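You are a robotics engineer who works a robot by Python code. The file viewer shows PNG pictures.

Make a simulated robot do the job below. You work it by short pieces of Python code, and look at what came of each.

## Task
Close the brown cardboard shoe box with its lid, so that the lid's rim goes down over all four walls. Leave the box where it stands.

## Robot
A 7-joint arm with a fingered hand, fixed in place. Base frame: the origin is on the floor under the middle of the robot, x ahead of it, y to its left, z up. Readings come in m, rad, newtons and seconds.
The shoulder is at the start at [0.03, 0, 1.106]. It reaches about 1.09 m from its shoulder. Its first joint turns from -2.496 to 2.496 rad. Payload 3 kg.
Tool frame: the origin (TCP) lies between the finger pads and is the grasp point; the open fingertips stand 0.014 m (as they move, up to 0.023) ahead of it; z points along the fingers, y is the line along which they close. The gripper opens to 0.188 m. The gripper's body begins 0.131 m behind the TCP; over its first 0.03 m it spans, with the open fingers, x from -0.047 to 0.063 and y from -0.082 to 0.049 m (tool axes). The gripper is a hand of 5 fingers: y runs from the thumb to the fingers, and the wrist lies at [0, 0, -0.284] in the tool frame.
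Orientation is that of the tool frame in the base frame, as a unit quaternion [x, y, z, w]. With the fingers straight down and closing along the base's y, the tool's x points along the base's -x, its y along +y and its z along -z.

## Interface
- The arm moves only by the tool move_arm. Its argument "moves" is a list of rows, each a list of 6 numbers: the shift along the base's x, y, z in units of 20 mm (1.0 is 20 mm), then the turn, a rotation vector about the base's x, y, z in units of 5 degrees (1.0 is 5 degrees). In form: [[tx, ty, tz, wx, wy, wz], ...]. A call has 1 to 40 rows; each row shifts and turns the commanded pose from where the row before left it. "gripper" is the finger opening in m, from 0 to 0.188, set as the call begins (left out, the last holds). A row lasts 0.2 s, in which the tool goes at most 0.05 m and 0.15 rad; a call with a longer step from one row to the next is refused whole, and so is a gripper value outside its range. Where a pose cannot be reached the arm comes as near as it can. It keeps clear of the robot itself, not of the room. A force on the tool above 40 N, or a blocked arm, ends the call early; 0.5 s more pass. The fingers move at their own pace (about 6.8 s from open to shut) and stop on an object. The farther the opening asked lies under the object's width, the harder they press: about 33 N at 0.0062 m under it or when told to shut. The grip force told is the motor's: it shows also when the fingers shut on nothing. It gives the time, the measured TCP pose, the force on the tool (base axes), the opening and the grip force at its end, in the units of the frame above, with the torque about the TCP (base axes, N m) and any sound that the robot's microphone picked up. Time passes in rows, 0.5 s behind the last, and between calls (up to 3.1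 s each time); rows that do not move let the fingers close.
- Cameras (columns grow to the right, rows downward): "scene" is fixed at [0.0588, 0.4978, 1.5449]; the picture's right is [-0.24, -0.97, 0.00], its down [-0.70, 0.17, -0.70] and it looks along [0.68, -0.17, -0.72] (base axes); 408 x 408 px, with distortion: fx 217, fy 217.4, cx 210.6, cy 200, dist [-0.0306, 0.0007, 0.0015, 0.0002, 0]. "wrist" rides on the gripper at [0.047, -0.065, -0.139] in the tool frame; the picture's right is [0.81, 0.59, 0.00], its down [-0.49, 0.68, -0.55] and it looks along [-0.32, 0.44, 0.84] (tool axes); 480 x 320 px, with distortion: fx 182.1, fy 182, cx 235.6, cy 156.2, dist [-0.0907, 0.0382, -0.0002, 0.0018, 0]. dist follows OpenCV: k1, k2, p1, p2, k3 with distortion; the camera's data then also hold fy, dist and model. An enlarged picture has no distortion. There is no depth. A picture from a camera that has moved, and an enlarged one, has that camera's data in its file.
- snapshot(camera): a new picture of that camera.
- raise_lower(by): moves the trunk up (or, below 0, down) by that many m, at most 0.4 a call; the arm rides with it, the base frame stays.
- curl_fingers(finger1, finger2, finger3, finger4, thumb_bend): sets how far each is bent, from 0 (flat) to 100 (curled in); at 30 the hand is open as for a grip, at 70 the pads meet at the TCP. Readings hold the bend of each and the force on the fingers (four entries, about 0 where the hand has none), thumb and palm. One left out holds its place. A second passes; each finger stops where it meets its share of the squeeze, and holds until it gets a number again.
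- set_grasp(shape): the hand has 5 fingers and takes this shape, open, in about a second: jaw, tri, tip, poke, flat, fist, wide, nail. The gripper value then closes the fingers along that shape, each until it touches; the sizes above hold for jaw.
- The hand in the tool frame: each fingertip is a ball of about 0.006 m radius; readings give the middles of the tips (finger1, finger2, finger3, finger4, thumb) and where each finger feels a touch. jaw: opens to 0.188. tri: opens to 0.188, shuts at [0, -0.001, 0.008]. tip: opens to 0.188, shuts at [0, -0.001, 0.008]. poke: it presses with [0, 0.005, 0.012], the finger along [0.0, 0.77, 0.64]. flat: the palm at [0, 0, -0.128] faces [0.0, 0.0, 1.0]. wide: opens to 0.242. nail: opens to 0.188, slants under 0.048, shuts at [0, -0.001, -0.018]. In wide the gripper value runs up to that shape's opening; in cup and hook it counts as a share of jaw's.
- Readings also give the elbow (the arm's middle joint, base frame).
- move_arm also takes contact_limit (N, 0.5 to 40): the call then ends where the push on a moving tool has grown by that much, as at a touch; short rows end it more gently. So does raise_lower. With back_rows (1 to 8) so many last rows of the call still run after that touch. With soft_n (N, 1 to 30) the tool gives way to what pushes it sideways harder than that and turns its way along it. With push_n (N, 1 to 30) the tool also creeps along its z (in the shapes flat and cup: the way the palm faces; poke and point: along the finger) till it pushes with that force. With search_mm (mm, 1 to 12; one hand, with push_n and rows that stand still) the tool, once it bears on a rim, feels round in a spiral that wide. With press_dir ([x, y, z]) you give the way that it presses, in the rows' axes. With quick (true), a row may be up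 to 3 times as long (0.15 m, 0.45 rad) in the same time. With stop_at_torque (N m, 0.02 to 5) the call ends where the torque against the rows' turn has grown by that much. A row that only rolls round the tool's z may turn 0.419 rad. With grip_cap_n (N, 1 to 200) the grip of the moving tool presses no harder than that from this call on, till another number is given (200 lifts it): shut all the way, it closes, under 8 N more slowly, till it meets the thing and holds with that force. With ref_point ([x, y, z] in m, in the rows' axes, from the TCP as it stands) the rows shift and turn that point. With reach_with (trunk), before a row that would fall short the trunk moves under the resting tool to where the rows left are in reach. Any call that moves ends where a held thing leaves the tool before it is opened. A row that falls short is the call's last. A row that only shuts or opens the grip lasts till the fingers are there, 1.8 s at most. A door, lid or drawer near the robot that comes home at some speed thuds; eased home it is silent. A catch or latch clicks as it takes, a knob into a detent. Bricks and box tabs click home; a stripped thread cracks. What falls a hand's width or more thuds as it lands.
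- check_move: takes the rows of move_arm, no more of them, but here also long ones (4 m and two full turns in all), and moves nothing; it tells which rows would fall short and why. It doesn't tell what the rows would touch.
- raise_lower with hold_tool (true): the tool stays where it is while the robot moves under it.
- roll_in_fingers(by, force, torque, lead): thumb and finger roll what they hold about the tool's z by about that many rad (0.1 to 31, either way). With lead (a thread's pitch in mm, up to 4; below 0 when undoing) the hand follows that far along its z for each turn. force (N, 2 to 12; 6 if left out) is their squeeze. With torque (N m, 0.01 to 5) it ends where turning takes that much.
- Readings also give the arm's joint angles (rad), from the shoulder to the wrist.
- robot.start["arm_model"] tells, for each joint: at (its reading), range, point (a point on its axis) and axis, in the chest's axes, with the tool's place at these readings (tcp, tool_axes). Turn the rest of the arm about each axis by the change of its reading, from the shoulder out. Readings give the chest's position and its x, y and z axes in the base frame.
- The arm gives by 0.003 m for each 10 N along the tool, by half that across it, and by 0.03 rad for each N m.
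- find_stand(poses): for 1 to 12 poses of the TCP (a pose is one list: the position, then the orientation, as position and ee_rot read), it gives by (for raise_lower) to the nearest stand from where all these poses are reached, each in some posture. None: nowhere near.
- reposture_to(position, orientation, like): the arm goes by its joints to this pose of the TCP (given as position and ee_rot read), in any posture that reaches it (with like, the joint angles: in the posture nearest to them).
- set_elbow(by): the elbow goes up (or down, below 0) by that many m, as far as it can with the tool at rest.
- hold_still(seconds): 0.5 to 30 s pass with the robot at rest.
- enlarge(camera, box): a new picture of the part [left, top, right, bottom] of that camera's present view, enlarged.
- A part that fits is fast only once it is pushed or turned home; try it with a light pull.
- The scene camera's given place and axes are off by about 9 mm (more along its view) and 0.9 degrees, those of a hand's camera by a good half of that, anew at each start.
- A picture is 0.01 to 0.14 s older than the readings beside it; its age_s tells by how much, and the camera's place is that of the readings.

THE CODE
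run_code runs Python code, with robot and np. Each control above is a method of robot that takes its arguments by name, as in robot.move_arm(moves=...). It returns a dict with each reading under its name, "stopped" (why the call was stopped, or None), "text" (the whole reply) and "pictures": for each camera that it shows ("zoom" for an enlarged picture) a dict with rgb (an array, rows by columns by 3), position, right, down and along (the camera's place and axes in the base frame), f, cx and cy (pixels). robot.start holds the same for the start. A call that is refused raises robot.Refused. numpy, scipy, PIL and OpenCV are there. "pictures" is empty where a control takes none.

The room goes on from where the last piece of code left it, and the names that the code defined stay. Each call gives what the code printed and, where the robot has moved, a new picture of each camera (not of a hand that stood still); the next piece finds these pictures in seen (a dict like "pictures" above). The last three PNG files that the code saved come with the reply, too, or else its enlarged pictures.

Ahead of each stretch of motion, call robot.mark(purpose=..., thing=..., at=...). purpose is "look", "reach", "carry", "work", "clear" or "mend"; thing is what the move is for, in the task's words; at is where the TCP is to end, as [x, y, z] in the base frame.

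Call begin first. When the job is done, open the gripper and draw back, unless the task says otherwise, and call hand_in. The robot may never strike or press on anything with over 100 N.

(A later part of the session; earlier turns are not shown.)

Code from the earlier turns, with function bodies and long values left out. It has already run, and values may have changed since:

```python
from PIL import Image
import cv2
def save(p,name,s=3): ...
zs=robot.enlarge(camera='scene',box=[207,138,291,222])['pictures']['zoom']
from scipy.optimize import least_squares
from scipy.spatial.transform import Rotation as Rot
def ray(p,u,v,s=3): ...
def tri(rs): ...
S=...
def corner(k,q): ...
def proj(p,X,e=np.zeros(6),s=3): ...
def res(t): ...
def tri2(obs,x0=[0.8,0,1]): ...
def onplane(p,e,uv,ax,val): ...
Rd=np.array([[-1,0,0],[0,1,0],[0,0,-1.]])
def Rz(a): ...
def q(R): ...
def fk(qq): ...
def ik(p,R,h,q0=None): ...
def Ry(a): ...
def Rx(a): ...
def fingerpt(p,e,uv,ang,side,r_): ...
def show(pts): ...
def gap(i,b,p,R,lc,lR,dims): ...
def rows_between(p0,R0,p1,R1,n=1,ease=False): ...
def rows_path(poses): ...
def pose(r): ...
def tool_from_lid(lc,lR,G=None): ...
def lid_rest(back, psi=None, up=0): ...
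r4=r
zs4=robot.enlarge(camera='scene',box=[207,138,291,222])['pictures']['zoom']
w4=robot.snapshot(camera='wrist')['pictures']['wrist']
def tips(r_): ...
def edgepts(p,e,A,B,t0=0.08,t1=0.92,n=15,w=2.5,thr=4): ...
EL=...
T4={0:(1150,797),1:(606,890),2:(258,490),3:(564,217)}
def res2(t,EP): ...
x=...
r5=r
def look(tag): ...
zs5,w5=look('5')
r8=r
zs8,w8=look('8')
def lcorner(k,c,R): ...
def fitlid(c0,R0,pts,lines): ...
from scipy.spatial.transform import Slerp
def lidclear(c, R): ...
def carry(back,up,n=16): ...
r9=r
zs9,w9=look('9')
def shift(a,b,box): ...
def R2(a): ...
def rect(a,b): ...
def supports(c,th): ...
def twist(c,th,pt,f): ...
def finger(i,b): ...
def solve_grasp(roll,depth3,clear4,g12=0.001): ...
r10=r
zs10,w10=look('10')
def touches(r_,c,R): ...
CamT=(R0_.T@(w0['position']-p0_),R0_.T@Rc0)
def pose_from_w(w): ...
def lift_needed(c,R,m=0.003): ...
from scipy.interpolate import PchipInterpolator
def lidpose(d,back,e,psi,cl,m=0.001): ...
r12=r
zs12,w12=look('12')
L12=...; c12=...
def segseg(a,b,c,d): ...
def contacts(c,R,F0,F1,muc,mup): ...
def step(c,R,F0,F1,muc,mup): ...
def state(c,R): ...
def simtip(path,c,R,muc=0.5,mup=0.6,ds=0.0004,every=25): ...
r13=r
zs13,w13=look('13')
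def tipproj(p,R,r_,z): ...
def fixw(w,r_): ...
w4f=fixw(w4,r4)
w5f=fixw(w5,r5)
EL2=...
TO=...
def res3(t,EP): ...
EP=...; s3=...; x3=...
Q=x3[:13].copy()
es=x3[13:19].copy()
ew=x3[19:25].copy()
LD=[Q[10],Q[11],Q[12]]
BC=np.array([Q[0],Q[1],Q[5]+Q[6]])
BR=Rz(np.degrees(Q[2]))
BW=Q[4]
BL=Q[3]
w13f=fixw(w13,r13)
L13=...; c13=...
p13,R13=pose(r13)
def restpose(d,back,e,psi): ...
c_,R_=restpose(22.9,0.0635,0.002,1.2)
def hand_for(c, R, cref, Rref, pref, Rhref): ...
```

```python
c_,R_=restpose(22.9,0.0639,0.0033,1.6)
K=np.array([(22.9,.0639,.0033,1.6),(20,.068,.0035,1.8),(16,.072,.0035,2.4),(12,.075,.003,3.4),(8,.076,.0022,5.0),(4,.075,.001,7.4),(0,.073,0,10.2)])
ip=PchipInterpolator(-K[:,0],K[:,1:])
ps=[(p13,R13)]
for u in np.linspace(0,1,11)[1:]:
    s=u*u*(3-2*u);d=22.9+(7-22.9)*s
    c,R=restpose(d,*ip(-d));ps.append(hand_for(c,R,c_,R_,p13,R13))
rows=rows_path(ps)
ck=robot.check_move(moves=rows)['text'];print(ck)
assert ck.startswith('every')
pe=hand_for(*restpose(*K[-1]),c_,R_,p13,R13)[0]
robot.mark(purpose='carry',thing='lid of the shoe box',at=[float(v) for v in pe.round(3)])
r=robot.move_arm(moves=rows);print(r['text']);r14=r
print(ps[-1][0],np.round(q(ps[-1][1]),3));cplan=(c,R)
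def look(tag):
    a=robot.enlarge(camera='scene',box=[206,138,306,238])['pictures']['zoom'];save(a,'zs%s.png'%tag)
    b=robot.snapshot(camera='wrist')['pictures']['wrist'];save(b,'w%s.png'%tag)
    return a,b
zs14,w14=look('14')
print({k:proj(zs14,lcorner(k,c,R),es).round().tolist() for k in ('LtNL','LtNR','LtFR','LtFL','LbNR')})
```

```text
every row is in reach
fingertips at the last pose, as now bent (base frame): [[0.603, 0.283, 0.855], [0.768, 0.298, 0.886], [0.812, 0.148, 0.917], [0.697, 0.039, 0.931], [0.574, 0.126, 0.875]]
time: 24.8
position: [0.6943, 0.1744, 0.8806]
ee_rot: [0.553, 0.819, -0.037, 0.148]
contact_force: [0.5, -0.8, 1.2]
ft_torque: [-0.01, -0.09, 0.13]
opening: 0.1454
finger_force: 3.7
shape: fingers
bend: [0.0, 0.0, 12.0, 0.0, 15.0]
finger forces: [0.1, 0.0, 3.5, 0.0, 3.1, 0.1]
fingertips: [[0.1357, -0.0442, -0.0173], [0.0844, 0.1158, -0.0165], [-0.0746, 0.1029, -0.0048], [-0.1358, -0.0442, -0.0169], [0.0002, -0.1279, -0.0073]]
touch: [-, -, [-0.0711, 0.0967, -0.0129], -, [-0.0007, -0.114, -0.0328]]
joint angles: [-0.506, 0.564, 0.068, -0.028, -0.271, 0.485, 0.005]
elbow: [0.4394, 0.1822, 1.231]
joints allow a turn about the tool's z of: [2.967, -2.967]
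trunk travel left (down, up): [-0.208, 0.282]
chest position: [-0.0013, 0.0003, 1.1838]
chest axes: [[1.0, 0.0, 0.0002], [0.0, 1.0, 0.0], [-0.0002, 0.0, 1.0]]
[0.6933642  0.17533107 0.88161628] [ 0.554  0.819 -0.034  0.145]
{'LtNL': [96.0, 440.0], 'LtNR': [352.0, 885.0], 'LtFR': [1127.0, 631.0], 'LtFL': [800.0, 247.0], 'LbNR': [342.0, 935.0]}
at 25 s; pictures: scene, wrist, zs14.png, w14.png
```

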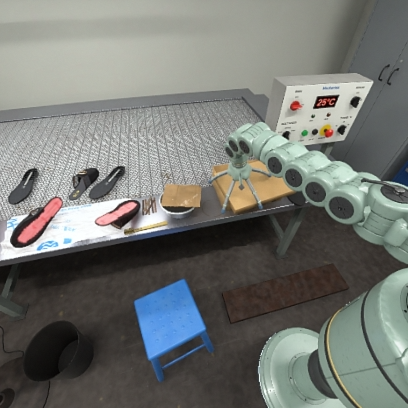

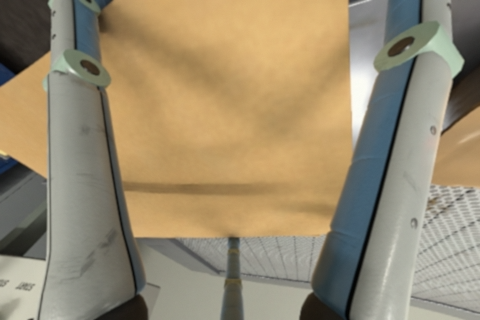

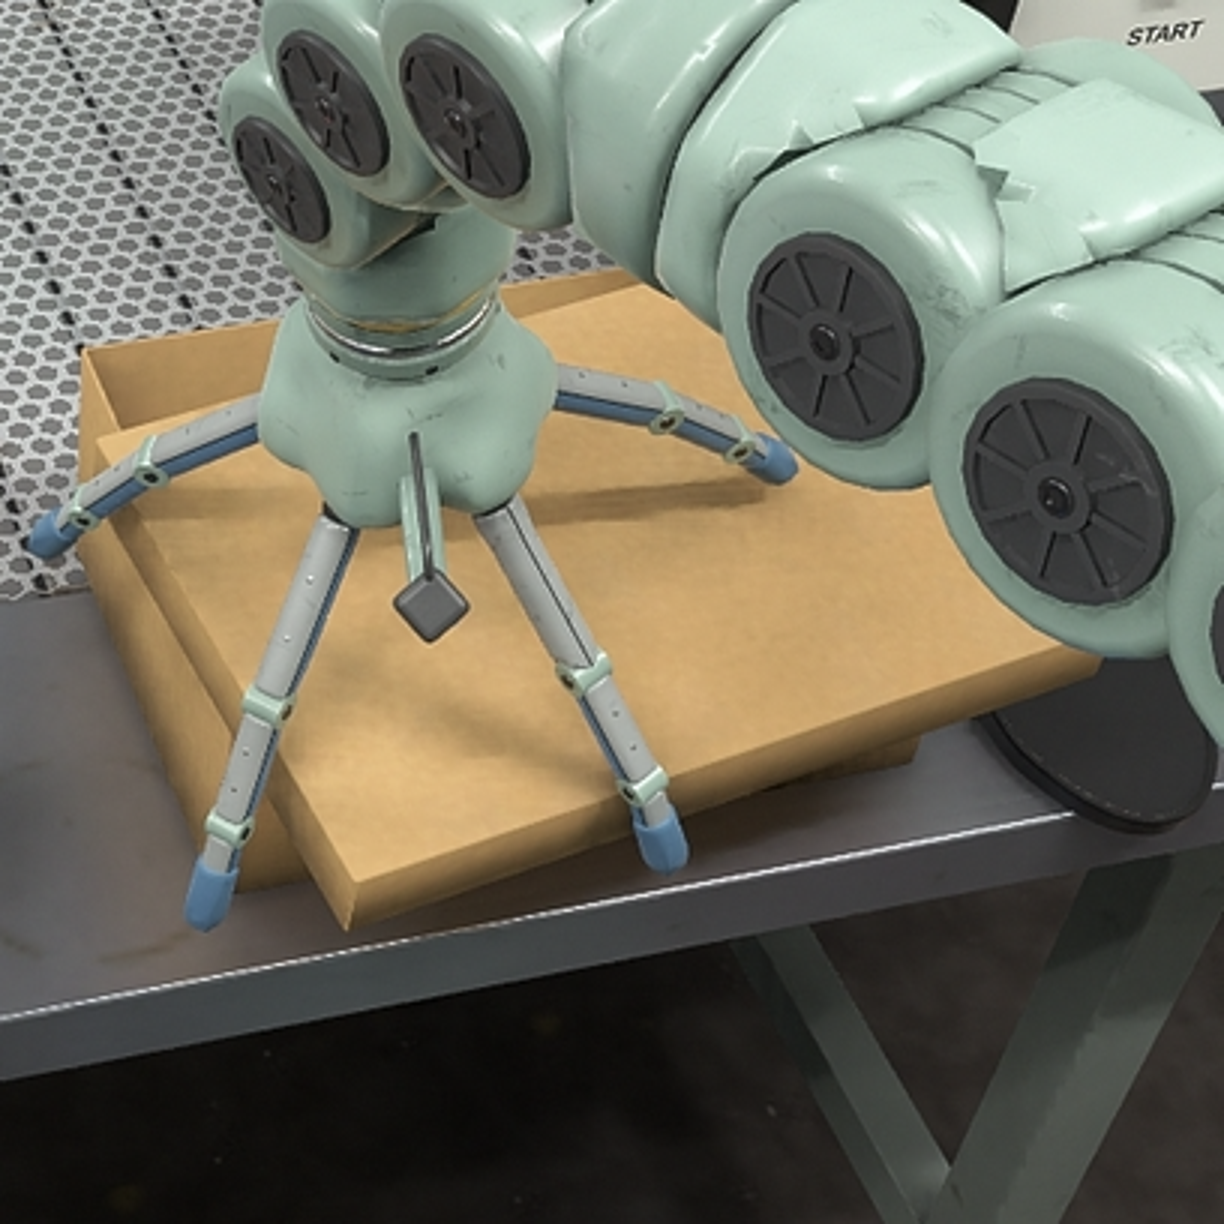

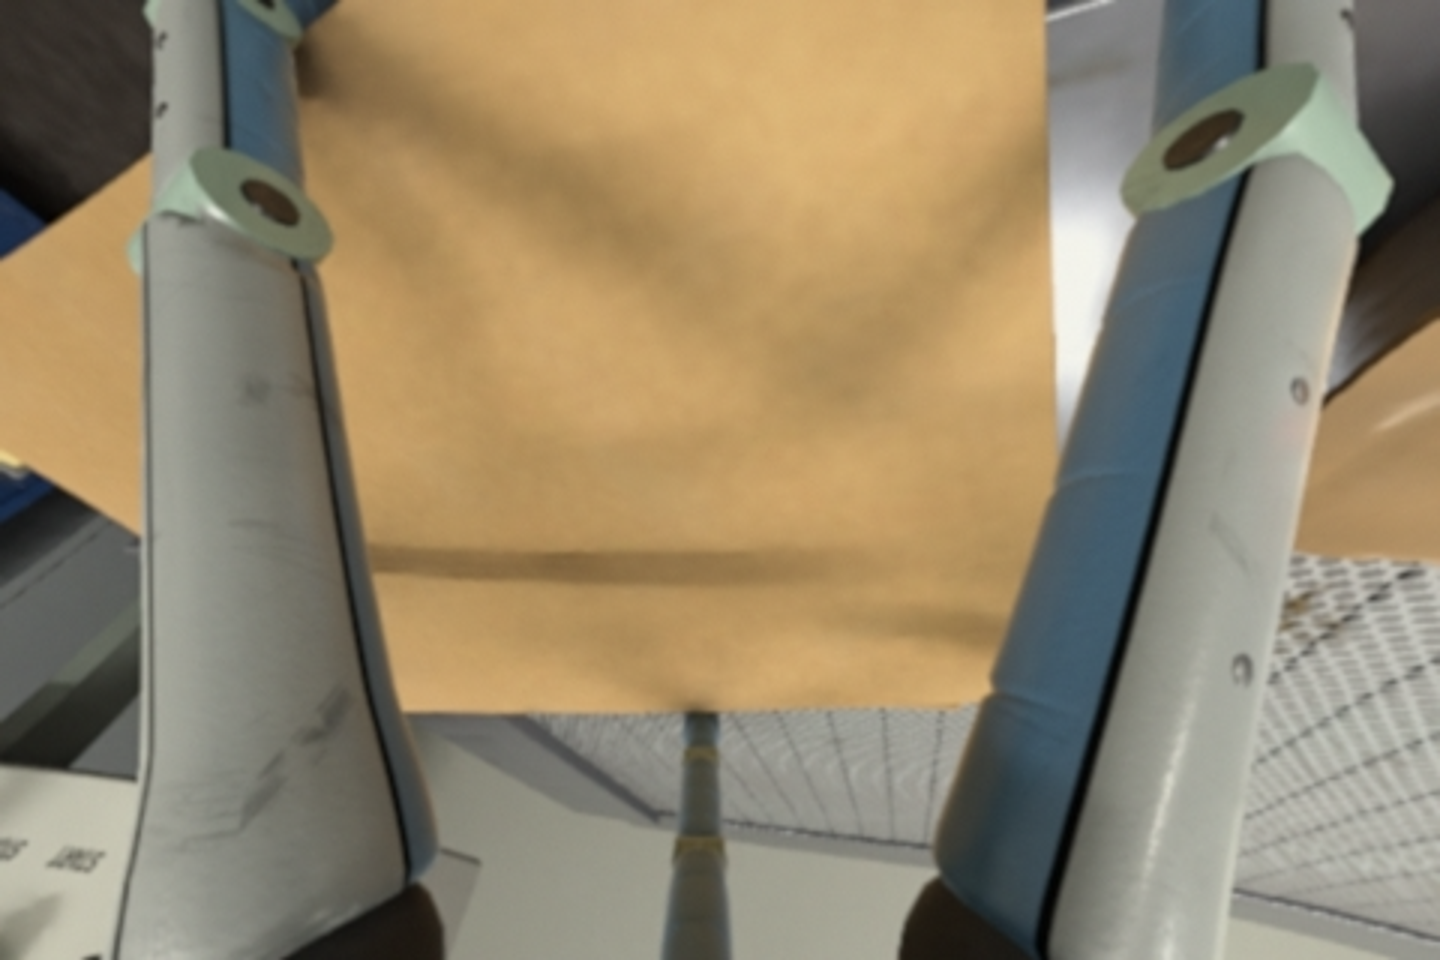

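```python
print({k:proj(zs14,corner(k,Q),es).round().tolist() for k in ('BbNL','BbNR','BtFL','BbFL','BtFR')})
def conv(uv,za,zb):
    o,d=ray(za,*uv);return proj(zb,o+d).round(1)
print({k:conv(S[k],zs,zs14).tolist() for k in ('BbNL','BbNR','BtFL','BbFL','BtFR')})
w14f=fixw(w14,r14)
c14,L14=fitlid(*cplan,[(zs14,es,'LtNL',(97,439)),(zs14,es,'LtNR',(357,882)),(zs14,es,'LbNR',(347,932))],
 [(zs14,es,'LtNR','LtFR',(1055,648)),(zs14,es,'LbNR','LbFR',(1090,677)),(zs14,es,'LtFL','LtNL',(640,284)),(w14f,ew,'LtNR','LtFR',(0,260)),(w14f,ew,'LtFL','LtFR',(136,535)),(w14f,ew,'LtFL','LtNL',(412,713)),(w14f,ew,'LtFL','LtNL',(900,706)),(w14f,ew,'LtNL','LtNR',(1057,400))])
print(state(c14,L14),'| plan',state(*cplan))
def overlay(z,name,c,R,Qb,s=3):
    im=np.array(Image.fromarray(z['rgb'].astype(np.uint8)).resize((z['rgb'].shape[1]*s,z['rgb'].shape[0]*s),Image.BICUBIC))
    ks=['NL','NR','FR','FL']
    for pre,col,f in (('B',(255,0,0),lambda k:corner(k,Qb)),('L',(0,255,0),lambda k:lcorner(k,c,R))):
        for i in range(4):
            for a,b in (('t'+ks[i],'t'+ks[i-1]),('b'+ks[i],'b'+ks[i-1]),('t'+ks[i],'b'+ks[i])):
                cv2.line(im,tuple((proj(z,f(pre+a),es)*16).round().astype(int).tolist()),tuple((proj(z,f(pre+b),es)*16).round().astype(int).tolist()),col,1,cv2.LINE_AA,4)
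    Image.fromarray(im).save(name)
zb14=robot.enlarge(camera='scene',box=[207,138,291,222])['pictures']['zoom'];save(zb14,'zb14.png')
overlay(zb14,'ov.png',c14,L14,Q)
```

```text
{'BbNL': [221.0, 900.0], 'BbNR': [912.0, 762.0], 'BtFL': [82.0, 350.0], 'BbFL': [76.0, 552.0], 'BtFR': [746.0, 247.0]}
{'BbNL': [220.9, 894.6], 'BbNR': [913.3, 760.3], 'BtFL': [84.1, 349.9], 'BbFL': [76.6, 556.4], 'BtFR': [746.3, 248.4]}
lid [0.6983 0.1062 0.9138] zyx [-81.96  -1.95   5.63] res [-0.8 -0.4  0.   0.4  0.   0.1  0.5 -0.3  0.3 -0.   0.3  0.5 -0.3  0.3]
back 0.0746 e 0.0013 z 0.0238  d 7.5 tilt 5.6 leftup -2.0 | plan back 0.0759 e 0.0019 z 0.0225  d 7.0 tilt 5.5 leftup -1.8
at 25 s; pictures: zb14.png, ov.png
```

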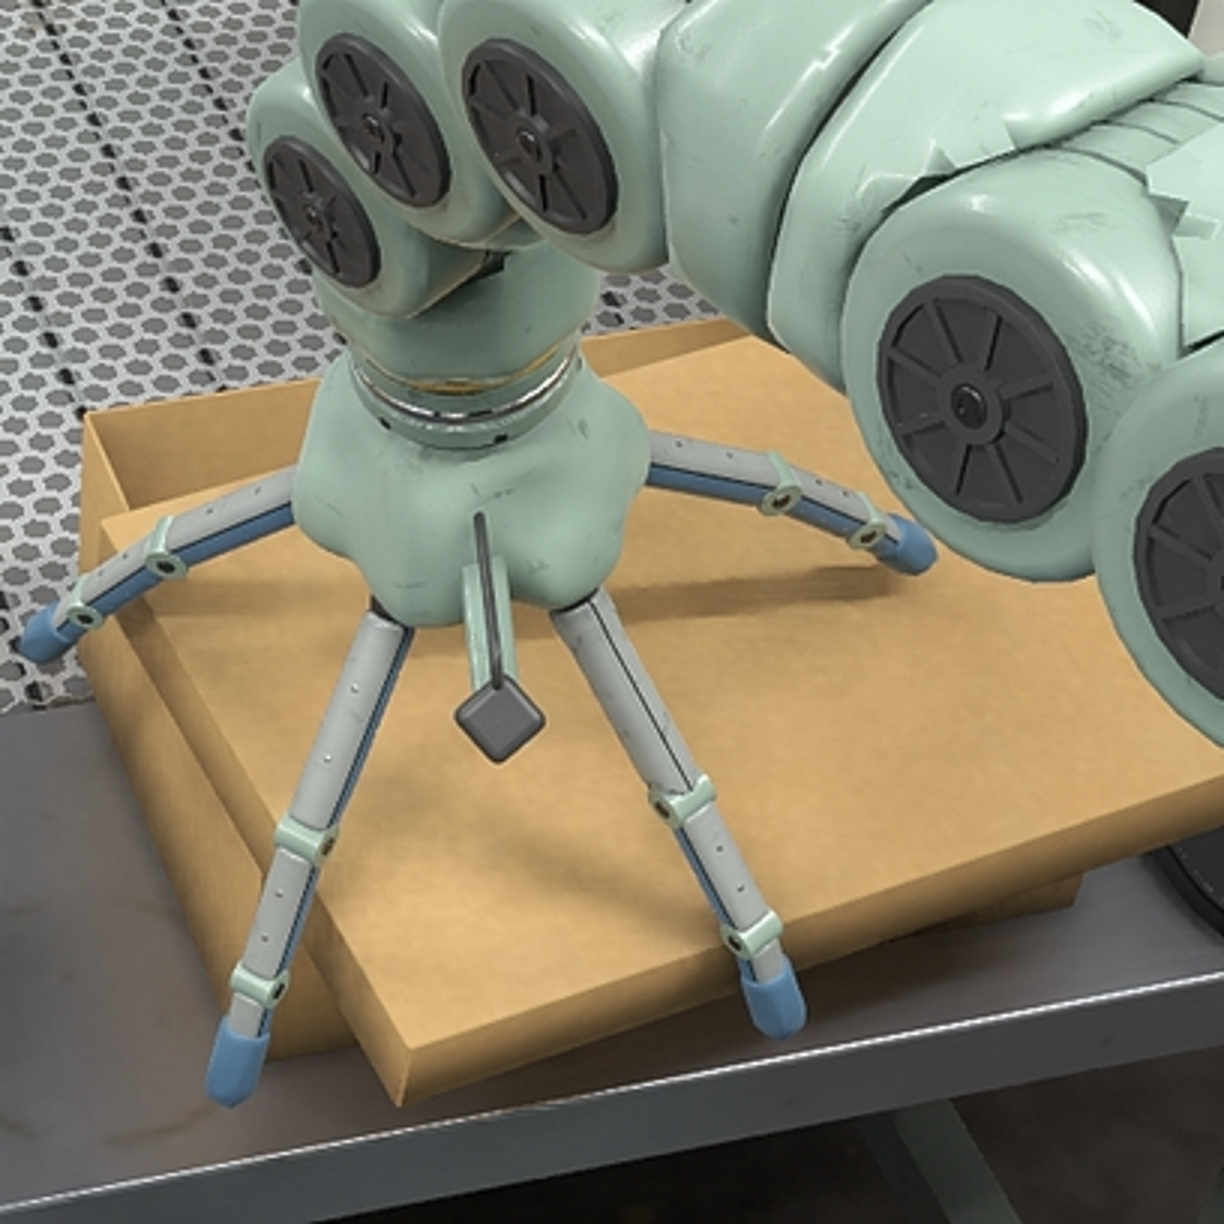

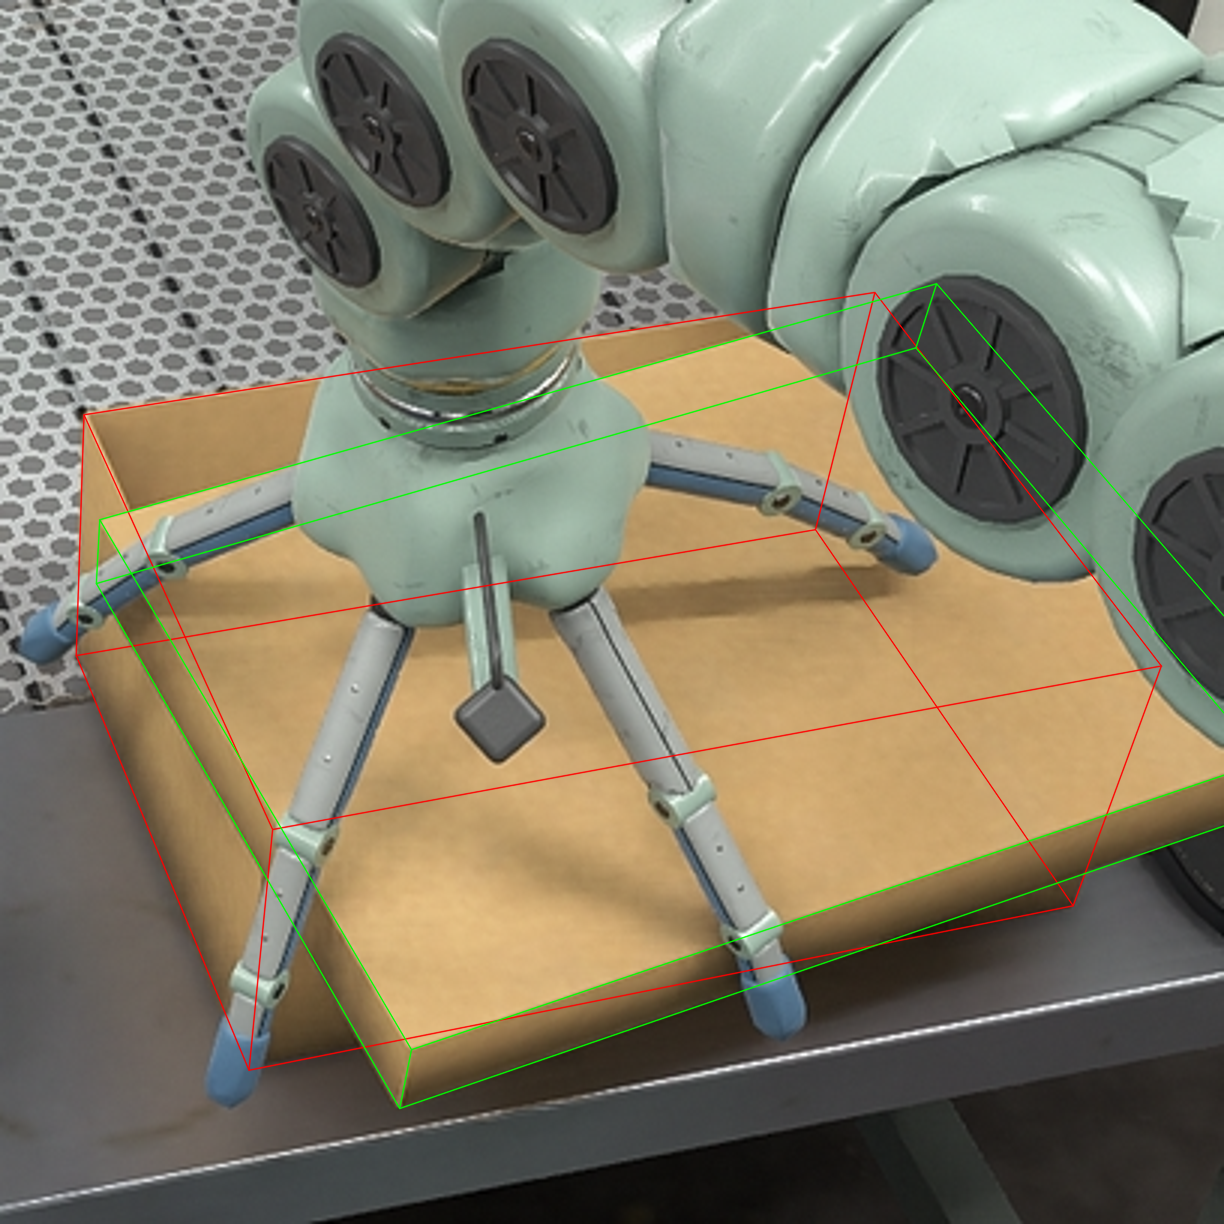

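```python
p14,R14=pose(r14)
c_,R_=restpose(7.5,0.0746,0.0013,5.6);print(state(c_,R_))
K=np.array([(7.5,.0746,.0013,5.6),(4,.0745,.001,7.8),(-0.2,.073,0.0005,10.9)])
ip=PchipInterpolator(-K[:,0],K[:,1:])
ps=[(p14,R14)]
for u in np.linspace(0,1,9)[1:]:
    s=u*u*(3-2*u);d=7.5+(-0.2-7.5)*s
    c,R=restpose(d,*ip(-d));ps.append(hand_for(c,R,c_,R_,p14,R14));print(state(c,R),[((corner(k,Q)-c)@R).round(4).tolist() for k in ('BtNL','BtNR')])
rows=rows_path(ps)
ck=robot.check_move(moves=rows)['text'];print(ck)
assert ck.startswith('every')
r=robot.move_arm(moves=rows);print(r['text']);r15=r
print(ps[-1][0],np.round(q(ps[-1][1]),3));cplan=(c,R)
zs15,w15=look('15')
print({k:proj(zs15,lcorner(k,c,R),es).round().tolist() for k in ('LtNL','LtNR','LtFR','LtFL','LbNR')})
```

```text
back 0.0746 e 0.0013 z 0.0223  d 7.5 tilt 5.6 leftup -1.7
back 0.0746 e 0.0013 z 0.0220  d 7.2 tilt 5.8 leftup -1.8 [[-0.1505, -0.0128, -0.0162], [0.1446, -0.0497, -0.0215]]
back 0.0746 e 0.0012 z 0.0210  d 6.3 tilt 6.3 leftup -1.8 [[-0.1504, -0.0152, -0.0148], [0.1453, -0.0476, -0.0204]]
back 0.0745 e 0.0011 z 0.0194  d 5.1 tilt 7.1 leftup -1.7 [[-0.1501, -0.0185, -0.0128], [0.1462, -0.0445, -0.0183]]
back 0.0745 e 0.0010 z 0.0167  d 3.7 tilt 8.0 leftup -1.3 [[-0.1496, -0.0221, -0.0103], [0.1472, -0.0408, -0.0145]]
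back 0.0741 e 0.0008 z 0.0123  d 2.2 tilt 9.0 leftup -0.3 [[-0.149, -0.0256, -0.0075], [0.1482, -0.0371, -0.0074]]
back 0.0736 e 0.0007 z 0.0097  d 1.0 tilt 10.0 leftup 0.0 [[-0.1486, -0.0289, -0.0047], [0.1488, -0.0341, -0.0038]]
back 0.0732 e 0.0005 z 0.0083  d 0.1 tilt 10.6 leftup 0.0 [[-0.1483, -0.0314, -0.0026], [0.1492, -0.032, -0.0025]]
back 0.0730 e 0.0005 z 0.0078  d -0.2 tilt 10.9 leftup 0.0 [[-0.1481, -0.0323, -0.0017], [0.1493, -0.0313, -0.0019]]
every row is in reach
fingertips at the last pose, as now bent (base frame): [[0.635, 0.293, 0.836], [0.796, 0.286, 0.882], [0.818, 0.131, 0.915], [0.688, 0.039, 0.917], [0.584, 0.142, 0.851]]
time: 26.8
position: [0.7067, 0.1754, 0.8703]
ee_rot: [0.607, 0.775, -0.018, 0.178]
contact_force: [-1.6, 0.3, 5.3]
ft_torque: [-0.21, 0.12, 0.17]
opening: 0.1458
finger_force: 3.8
shape: fingers
bend: [0.0, 0.0, 13.0, 0.0, 15.0]
finger forces: [0.0, 0.0, 3.5, 0.0, 3.5, 0.0]
fingertips: [[0.1357, -0.0442, -0.0173], [0.0844, 0.1158, -0.0165], [-0.0727, 0.1012, -0.0036], [-0.1358, -0.0442, -0.0169], [0.0, -0.1287, -0.0074]]
touch: [-, -, [-0.0707, 0.0937, -0.0118], -, [-0.0006, -0.1159, -0.032]]
joint angles: [-0.52, 0.571, 0.068, -0.024, -0.316, 0.463, 0.18]
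elbow: [0.4367, 0.1907, 1.2181]
joints allow a turn about the tool's z of: [2.793, -3.142]
trunk travel left (down, up): [-0.208, 0.282]
chest position: [-0.0007, 0.0003, 1.1828]
chest axes: [[1.0, 0.0, 0.0003], [0.0, 1.0, 0.0002], [-0.0003, -0.0002, 1.0]]
[0.70769185 0.17358904 0.86796554] [ 0.608  0.773 -0.019  0.18 ]
{'LtNL': [115.0, 399.0], 'LtNR': [287.0, 883.0], 'LtFR': [1098.0, 724.0], 'LtFL': [850.0, 284.0], 'LbNR': [275.0, 925.0]}
at 27 s; pictures: scene, wrist, zs15.png, w15.png
```

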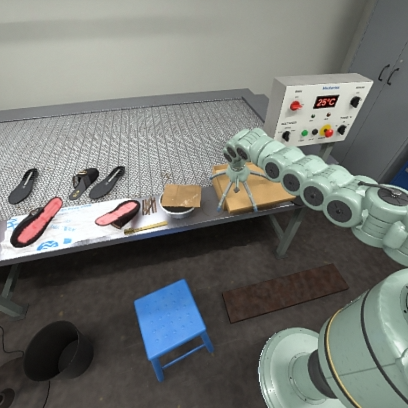

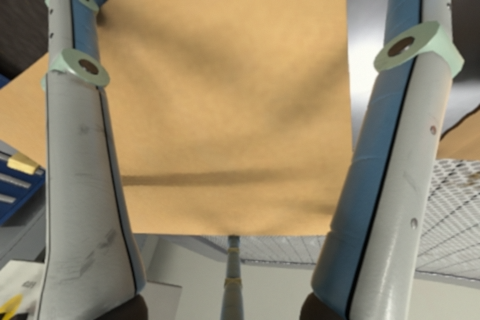

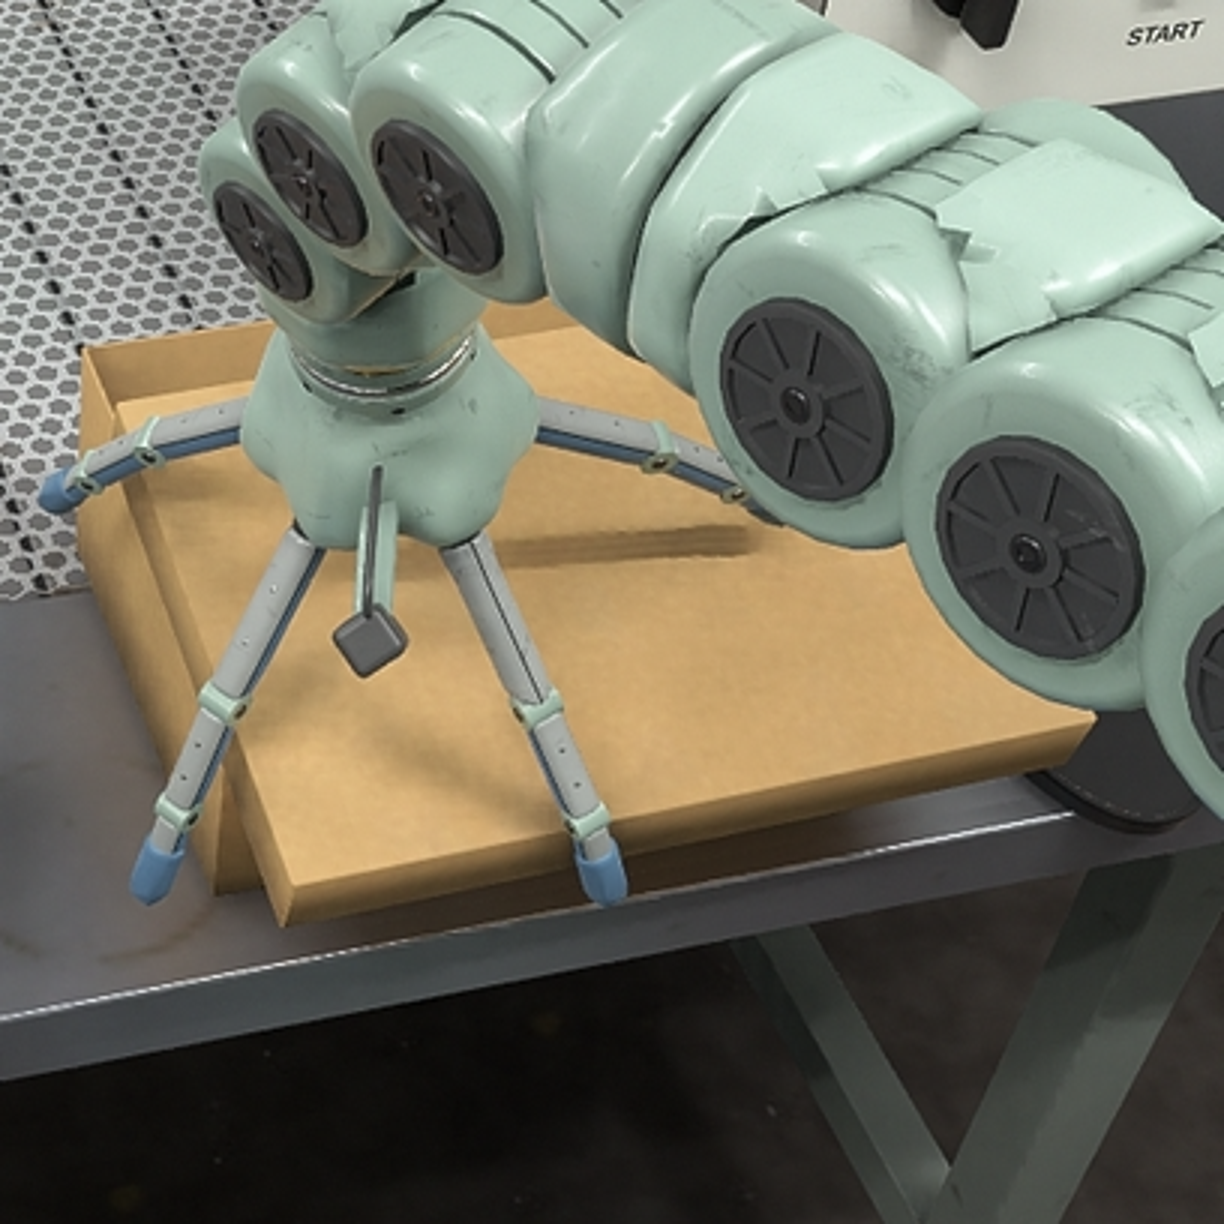

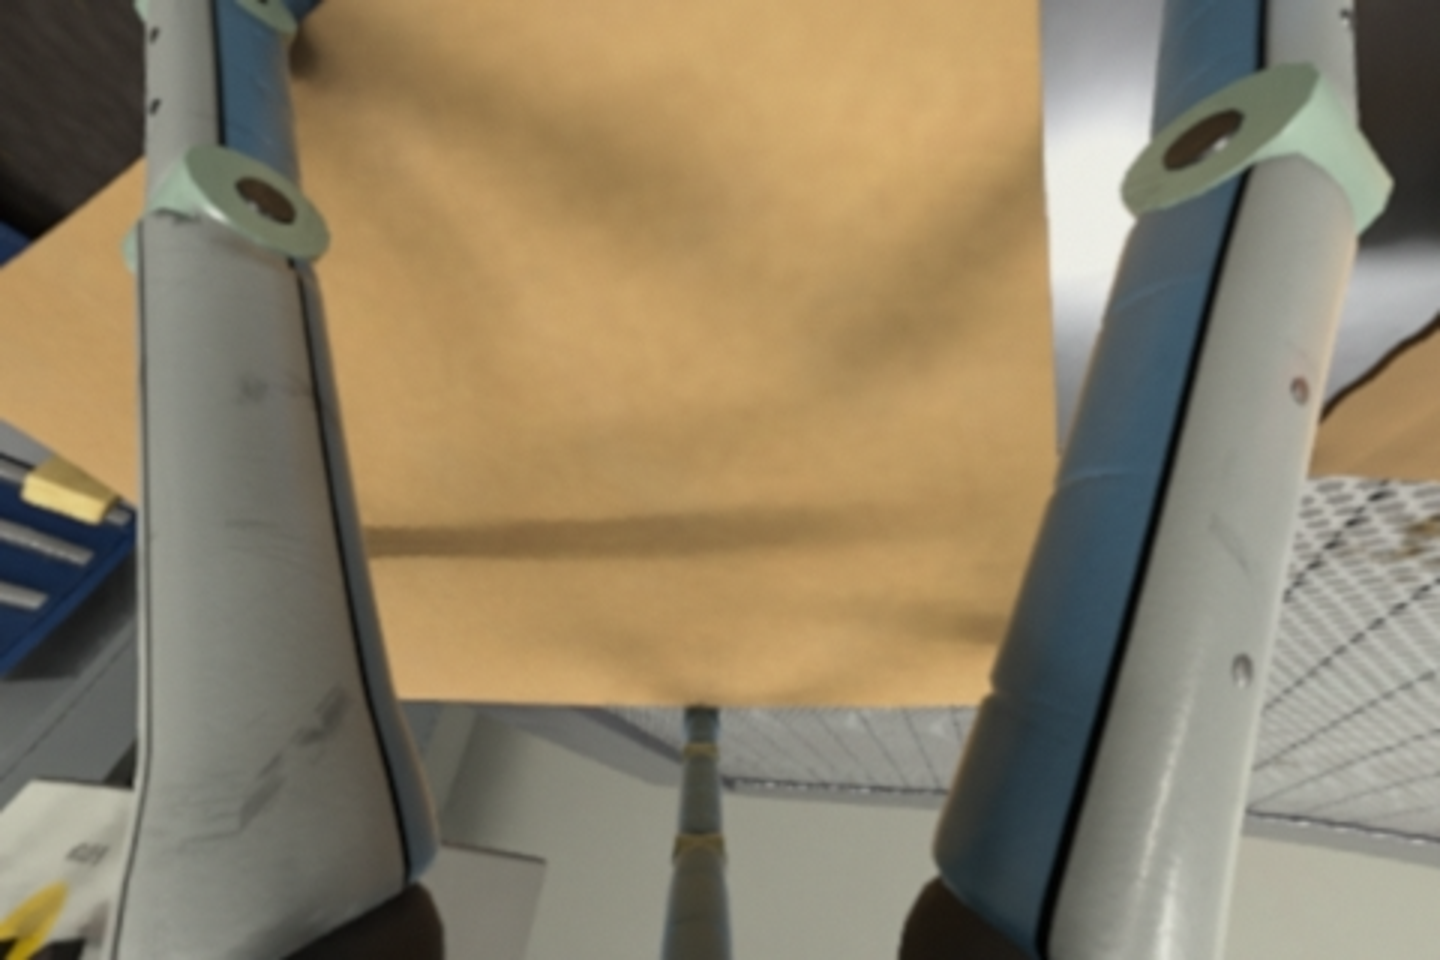

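```python
w15f=fixw(w15,r15)
c15,L15=fitlid(*cplan,[(zs15,es,'LtNL',(117,402)),(zs15,es,'LtNR',(294,886)),(zs15,es,'LbNR',(283,927)),(zs15,es,'LtFR',(1096,720)),(zs15,es,'LbFR',(1070,764))],
 [(zs15,es,'LtFL','LtNL',(575,325)),(w15f,ew,'LtNR','LtFR',(0,268)),(w15f,ew,'LtFL','LtFR',(134,508)),(w15f,ew,'LtFL','LtNL',(412,699)),(w15f,ew,'LtFL','LtNL',(960,706)),(w15f,ew,'LtNL','LtNR',(1056,400))])
print(state(c15,L15));touches(r15,c15,L15)
hl,hw=LD[0]/2-.001,LD[1]/2-.001
Bt=np.c_[rect(BW/2-.001,BL/2-.001),-0.001*np.ones(5)]@BR.T+BC
Lb=np.c_[rect(hl,hw),-(LD[2]-.001)*np.ones(5)]
faces=[([-hl,-hw,-.001],[hl,hw,-.001]),([hl,-hw,-LD[2]+.001],[hl,hw,-.001]),([-hl,-hw,-LD[2]+.001],[-hl,hw,-.001]),([-hl,hw,-LD[2]+.001],[hl,hw,-.001]),([-hl,-hw,-LD[2]+.001],[hl,-hw,-.001])]
bw,bl=BW/2-.001,BL/2-.001
bfaces=[([bw,-bl,-.1],[bw,bl,-.001]),([-bw,-bl,-.1],[-bw,bl,-.001]),([-bw,bl,-.1],[bw,bl,-.001]),([-bw,-bl,-.1],[bw,-bl,-.001])]
c,R=c15+[0,0,0.003],L15
for k in range(40):c,R,_=step(c,R,[],[],0.5,0.6)
cr,Rr=c,R;print(state(c,R))
for xl in (-0.04,-0.02,-0.005):
    a=cr+Rr@[xl,-LD[1]/2-.007,-0.016];b=BC+BR@[-LD[1]/2-.006+0.001,-xl,-0.016];print(xl,a.round(3),b.round(3))
    simtip([a,b],cr,Rr,every=30)
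```

```text
lid [0.6981 0.106  0.9   ] zyx [-88.59   0.26  10.78] res [-1.9 -0.3 -0.1 -0.2 -0.9  0.6  2.2 -0.3 -0.6 -0.3  0.5 -0.1 -0.6  0.2
 -0.7  0.7]
back 0.0748 e 0.0011 z 0.0099  d 0.6 tilt 10.8 leftup 0.3
touch 2 [-0.0283  0.111  -0.0009]
touch 4 [-0.0487 -0.11   -0.001 ]
tips [[-0.1899, -0.0708, -0.0507], [-0.1801, 0.0964, -0.037], [-0.0262, 0.1193, -0.0082], [0.0646, -0.0082, 0.0204], [-0.0399, -0.1209, -0.025]]
back 0.0749 e 0.0012 z 0.0076  d 0.7 tilt 11.3 leftup -0.1
-0.04 [0.585 0.143 0.859] [0.657 0.144 0.874]
   back 0.0653 e -0.0015 z 0.0093  d -1.3 tilt 10.7 leftup 0.3 tip [-0.039 -0.116 -0.017] F [ 1.18 -0.15  0.06]
   back 0.0535 e -0.0018 z 0.0109  d -1.8 tilt 9.9 leftup 0.3 tip [-0.038 -0.116 -0.017] F [ 1.23 -0.12  0.16]
   back 0.0415 e -0.0015 z 0.0122  d -2.0 tilt 9.2 leftup 0.3 tip [-0.037 -0.116 -0.018] F [ 1.16 -0.11  0.19]
   back 0.0295 e -0.0013 z 0.0134  d -2.2 tilt 8.7 leftup 0.3 tip [-0.037 -0.116 -0.018] F [ 1.1  -0.1   0.22]
   back 0.0175 e -0.0011 z 0.0144  d -2.3 tilt 8.1 leftup 0.3 tip [-0.036 -0.116 -0.017] F [ 1.06 -0.1   0.24]
   back 0.0051 e 0.0002 z 0.0154  d -1.8 tilt 7.6 leftup 0.2 tip [-0.036 -0.116 -0.017] F [3.04 0.05 0.46]
  end back -0.0000 e 0.0007 z 0.0020  d -1.5 tilt 0.0 leftup -0.0 [ 0.01 -0.   -0.  ]
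-0.02 [0.586 0.123 0.859] [0.658 0.124 0.874]
   back 0.0644 e -0.0007 z 0.0095  d -0.6 tilt 10.7 leftup 0.1 tip [-0.019 -0.116 -0.017] F [ 1.24 -0.05  0.07]
   back 0.0526 e -0.0022 z 0.0109  d -1.5 tilt 9.8 leftup 0.3 tip [-0.019 -0.116 -0.018] F [ 1.19 -0.04  0.15]
   back 0.0405 e -0.0022 z 0.0123  d -1.5 tilt 9.1 leftup 0.2 tip [-0.019 -0.116 -0.018] F [ 1.12 -0.03  0.19]
   back 0.0285 e -0.0021 z 0.0134  d -1.6 tilt 8.5 leftup 0.2 tip [-0.019 -0.116 -0.018] F [ 1.07 -0.02  0.22]
   back 0.0164 e -0.0021 z 0.0144  d -1.6 tilt 8.0 leftup 0.2 tip [-0.019 -0.116 -0.017] F [ 1.03 -0.02  0.24]
   back 0.0043 e -0.0019 z 0.0153  d -1.5 tilt 7.5 leftup 0.2 tip [-0.019 -0.116 -0.017] F [1.67 0.09 0.19]
  end back -0.0006 e -0.0014 z 0.0020  d -1.2 tilt -0.0 leftup 0.0 [ 0.01 -0.   -0.  ]
-0.005 [0.586 0.108 0.859] [0.658 0.109 0.874]
   back 0.0640 e 0.0007 z 0.0096  d 0.3 tilt 10.7 leftup -0.1 tip [-0.005 -0.116 -0.017] F [1.26 0.02 0.08]
   back 0.0517 e -0.0000 z 0.0109  d -0.0 tilt 9.6 leftup 0.0 tip [-0.005 -0.116 -0.018] F [1.13 0.03 0.16]
   back 0.0396 e -0.0007 z 0.0122  d -0.3 tilt 8.9 leftup 0.1 tip [-0.005 -0.116 -0.018] F [1.07 0.04 0.19]
   back 0.0276 e -0.0014 z 0.0133  d -0.6 tilt 8.4 leftup 0.1 tip [-0.005 -0.116 -0.018] F [1.02 0.04 0.22]
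   back 0.0155 e -0.0022 z 0.0144  d -0.9 tilt 7.9 leftup 0.1 tip [-0.005 -0.116 -0.017] F [0.98 0.04 0.24]
   back 0.0032 e -0.0026 z 0.0143  d -1.0 tilt 6.9 leftup 0.1 tip [-0.006 -0.116 -0.017] F [ 0.96 -0.02  0.14]
  end back -0.0009 e -0.0025 z 0.0020  d -0.9 tilt -0.0 leftup 0.0 [ 0.01 -0.   -0.  ]
at 27 s; pictures: none, as the robot has not moved
```

```python
p15,R15=pose(r15)
def thumbpts(tip):
    a=np.radians([48,36]);j1=np.array([0,-0.039,-0.1305]);j2=j1+0.067*np.array([0,-np.sin(a[0]),np.cos(a[0])]);j3=j2+0.0485*np.array([0,-np.sin(a[1]),np.cos(a[1])])
    return np.array([j1,j2,j3,tip])
def gapf(f,p,R,lc,lR,dims):
    f=f@R.T+p;pts=np.concatenate([np.linspace(f[i],f[i+1],30) for i in range(3)]);l=(pts-lc)@lR;l[:,2]+=dims[2]/2
    d=np.abs(l)-np.array(dims)/2;return float(round((np.linalg.norm(np.maximum(d,0),axis=1)+np.minimum(d.max(1),0)).min()-0.006,4))
CAB=(np.array([0.79+0.1,-0.013-0.25,1.265]),np.eye(3),[0.2,0.5,0.28])
def lidslide(back):
    a=BW/2-back;psi=np.degrees(np.arctan((LD[2]-0.003)/(a+LD[1]/2-0.002)));Rt=BR@Ry(-psi)
    return BC+BR@np.array([-BW/2,0.001,0])+Rt@np.array([a,0,0.003]),Rt@Rz(-90)
def Rh(lean,left,yaw): return BR@Ry(-lean)@Rx(-left)@Rz(-90+yaw)@Rd
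def pushpath(p0,R0,tip,back_end,show=True):
    fs=[finger(i,0) for i in range(4)]+[thumbpts(tip)]
    c0_,L0_=lidslide(0.0748);t0=(p0+R0@tip-c0_)@L0_
    Ra=Rh(27,5,10);Rb=Rh(28.5,5,10);ps=[(p0,R0)];info=[]
    sl=Slerp([0,1],Rot.from_matrix([R0,Ra]))
    for u in np.linspace(0,1,9)[1:]:
        s=u*u*(3-2*u);a=1-(1-s)**1.5;b=s**2.2
        t=np.array([t0[0]+(-0.003-t0[0])*b,t0[1]+(-0.120-t0[1])*s-0.004*np.sin(np.pi*u),t0[2]+(-0.016-t0[2])*a])
        R=sl(a).as_matrix();ps.append((c0_+L0_@t-R@tip,R));info.append((c0_,L0_))
    sl=Slerp([0,1],Rot.from_matrix([Ra,Rb]))
    for u in np.linspace(0,1,15)[1:]:
        s=0.5*u+0.5*u*u*(3-2*u);bk=0.0788+(back_end-0.0788)*s;c,L=lidslide(bk);R=sl(min(s,1)).as_matrix()
        ps.append((c+L@[-0.003,-LD[1]/2-0.006,-0.016]-R@tip,R));info.append((c,L))
    if show:
        for (p,R),(c,L) in zip(ps[1:],info):
            w=p-0.284*R[:,2];print([gapf(f,p,R,c,L,LD) for f in fs],'cab',min(gapf(f,p,R,*CAB) for f in fs),np.hypot(w[0]-0.03,w[1]).round(3),p.round(3))
    return ps
ps=pushpath(p15,R15,np.array([0,-0.127,-0.006]),0.012)
print(robot.check_move(moves=rows_path(ps))['text'])
```

```text
[0.0121, 0.0094, 0.0204, 0.0166, 0.0001] cab 0.129 0.646 [0.705 0.175 0.873]
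[0.0128, 0.0102, 0.025, 0.019, 0.0026] cab 0.1307 0.631 [0.702 0.173 0.879]
[0.0127, 0.0104, 0.0338, 0.0219, 0.0049] cab 0.1289 0.613 [0.7   0.169 0.887]
[0.0103, 0.0145, 0.0444, 0.0245, 0.0066] cab 0.1168 0.593 [0.697 0.162 0.896]
[0.0054, 0.0269, 0.0536, 0.0264, 0.0071] cab 0.1036 0.577 [0.696 0.153 0.903]
[-0.0012, 0.0361, 0.0599, 0.0276, 0.0065] cab 0.091 0.565 [0.695 0.142 0.907]
[-0.0068, 0.0403, 0.0628, 0.0281, 0.0054] cab 0.0816 0.56 [0.695 0.134 0.909]
[-0.0073, 0.041, 0.0635, 0.0282, 0.004] cab 0.078 0.559 [0.697 0.13  0.91 ]
[-0.0073, 0.0409, 0.064, 0.0282, -0.0] cab 0.078 0.562 [0.7   0.13  0.911]
[-0.0069, 0.0423, 0.0654, 0.0288, -0.0] cab 0.0781 0.565 [0.703 0.13  0.912]
[-0.0065, 0.0439, 0.0671, 0.0295, 0.0] cab 0.0781 0.568 [0.707 0.13  0.913]
[-0.0061, 0.0456, 0.0688, 0.0302, 0.0] cab 0.0782 0.573 [0.712 0.131 0.915]
[-0.0056, 0.0473, 0.0706, 0.031, 0.0] cab 0.0783 0.577 [0.717 0.131 0.916]
[-0.0051, 0.0491, 0.0724, 0.0318, 0.0] cab 0.0783 0.582 [0.723 0.131 0.918]
[-0.0047, 0.0508, 0.0742, 0.0325, 0.0] cab 0.0784 0.587 [0.728 0.131 0.92 ]
[-0.0043, 0.0524, 0.0759, 0.0332, -0.0] cab 0.0785 0.592 [0.734 0.131 0.921]
[-0.0039, 0.0539, 0.0775, 0.0339, -0.0] cab 0.0786 0.596 [0.739 0.131 0.922]
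[-0.0035, 0.0552, 0.079, 0.0345, -0.0] cab 0.0786 0.601 [0.745 0.131 0.924]
[-0.0032, 0.0564, 0.0802, 0.035, 0.0] cab 0.0765 0.605 [0.749 0.131 0.925]
[-0.0029, 0.0575, 0.0813, 0.0354, -0.0] cab 0.0724 0.609 [0.754 0.131 0.926]
[-0.0027, 0.0583, 0.0822, 0.0358, -0.0] cab 0.069 0.612 [0.757 0.131 0.926]
[-0.0026, 0.0589, 0.0829, 0.0361, -0.0] cab 0.0664 0.614 [0.76  0.131 0.927]
every row is in reach
fingertips at the last pose, as now bent (base frame): [[0.698, 0.256, 0.899], [0.844, 0.234, 0.98], [0.856, 0.076, 0.986], [0.731, -0.011, 0.941], [0.645, 0.107, 0.872]]
at 27 s; pictures: scene, wrist
```

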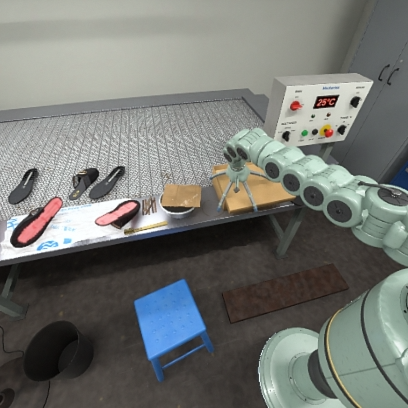

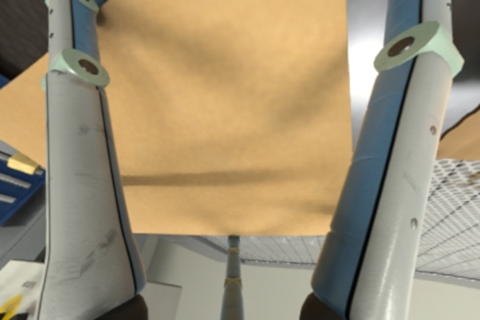

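```python
tip=np.array([0,-0.127,-0.006]);fs=[finger(i,0) for i in range(4)]+[thumbpts(tip)]
for o in [(27,0,0),(27,0,4),(27,-2,10),(28,-2,12),(30,0,8),(30,-2,12),(32,0,10),(28,-4,16)]:
    R=Rh(*o);out=[]
    for bk in (0.075,0):
        c,L=lidslide(bk);p=c+L@[-0.003,-LD[1]/2-0.006,-0.015]-R@tip
        out.append(([gapf(f,p,R,c,L,LD) for f in fs],min(gapf(f,p,R,*CAB) for f in fs)))
    print(o,out,np.degrees(Rot.from_matrix(R@R15.T).magnitude()).round(1))
```

```text
(27, 0, 0) [([0.0131, 0.0576, 0.0576, 0.0131, -0.0], 0.0336), ([0.018, 0.0724, 0.0724, 0.018, -0.0], 0.0344)] 24.8
(27, 0, 4) [([0.0104, 0.0557, 0.0595, 0.0156, -0.0], 0.0506), ([0.0147, 0.0702, 0.0743, 0.0212, -0.0], 0.0516)] 22.4
(27, -2, 10) [([0.0111, 0.0566, 0.0607, 0.0153, -0.0], 0.0766), ([0.0144, 0.0703, 0.0752, 0.0217, -0.0], 0.0551)] 21.1
(28, -2, 12) [([0.0105, 0.0592, 0.0654, 0.0183, -0.0], 0.0854), ([0.0135, 0.0725, 0.08, 0.025, -0.0], 0.0531)] 21.2
(30, 0, 8) [([0.0105, 0.0648, 0.0728, 0.0229, -0.0], 0.068), ([0.0142, 0.0785, 0.0876, 0.0289, -0.0], 0.0588)] 22.4
(30, -2, 12) [([0.0121, 0.0663, 0.0731, 0.0219, -0.0], 0.0853), ([0.015, 0.0794, 0.0878, 0.0284, -0.0], 0.0533)] 22.5
(32, 0, 10) [([0.0106, 0.0706, 0.0813, 0.0276, -0.0], 0.0768), ([0.0139, 0.0839, 0.0962, 0.0337, -0.0], 0.0564)] 23.2
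(28, -4, 16) [([0.0126, 0.0617, 0.0662, 0.0173, -0.0], 0.1029), ([0.0147, 0.0743, 0.0808, 0.0245, -0.0], 0.0504)] 22.4
at 27 s; pictures: none, as the robot has not moved
```

```python
c,L=lidslide(0.0788);Ra=Rh(27.5,-2,9);pa=c+L@[-0.003,-0.116,-0.015]-Ra@tip
robot.mark(purpose='reach',thing="front of the lid's rim",at=[float(v) for v in pa.round(3)])
r=robot.curl_fingers(finger3=0);print(r['text']);r16=r
zs16,w16=look('16')
```

```text
time: 28.0
position: [0.7072, 0.1739, 0.8691]
ee_rot: [0.609, 0.773, -0.016, 0.177]
contact_force: [-0.2, 0.2, -0.3]
mean force: [-0.43, 0.1, 1.52]
ft_torque: [0.01, 0.01, 0.0]
opening: 0.1458
finger_force: 0.3
shape: fingers
bend: [0.0, 0.0, 1.0, 0.0, 12.0]
finger forces: [0.1, 0.1, 0.0, 0.1, 0.3, 0.1]
fingertips: [[0.1357, -0.0442, -0.0173], [0.0844, 0.1158, -0.0165], [-0.083, 0.1149, -0.0165], [-0.1358, -0.0442, -0.0169], [-0.0001, -0.1287, -0.0078]]
joint angles: [-0.517, 0.574, 0.068, -0.028, -0.309, 0.464, 0.183]
elbow: [0.4374, 0.1871, 1.2162]
trunk travel left (down, up): [-0.208, 0.282]
chest position: [-0.0004, 0.0005, 1.1828]
chest axes: [[1.0, 0.0, 0.0], [0.0, 1.0, 0.0], [0.0, 0.0, 1.0]]
at 28 s; pictures: scene, wrist, zs16.png, w16.png
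```

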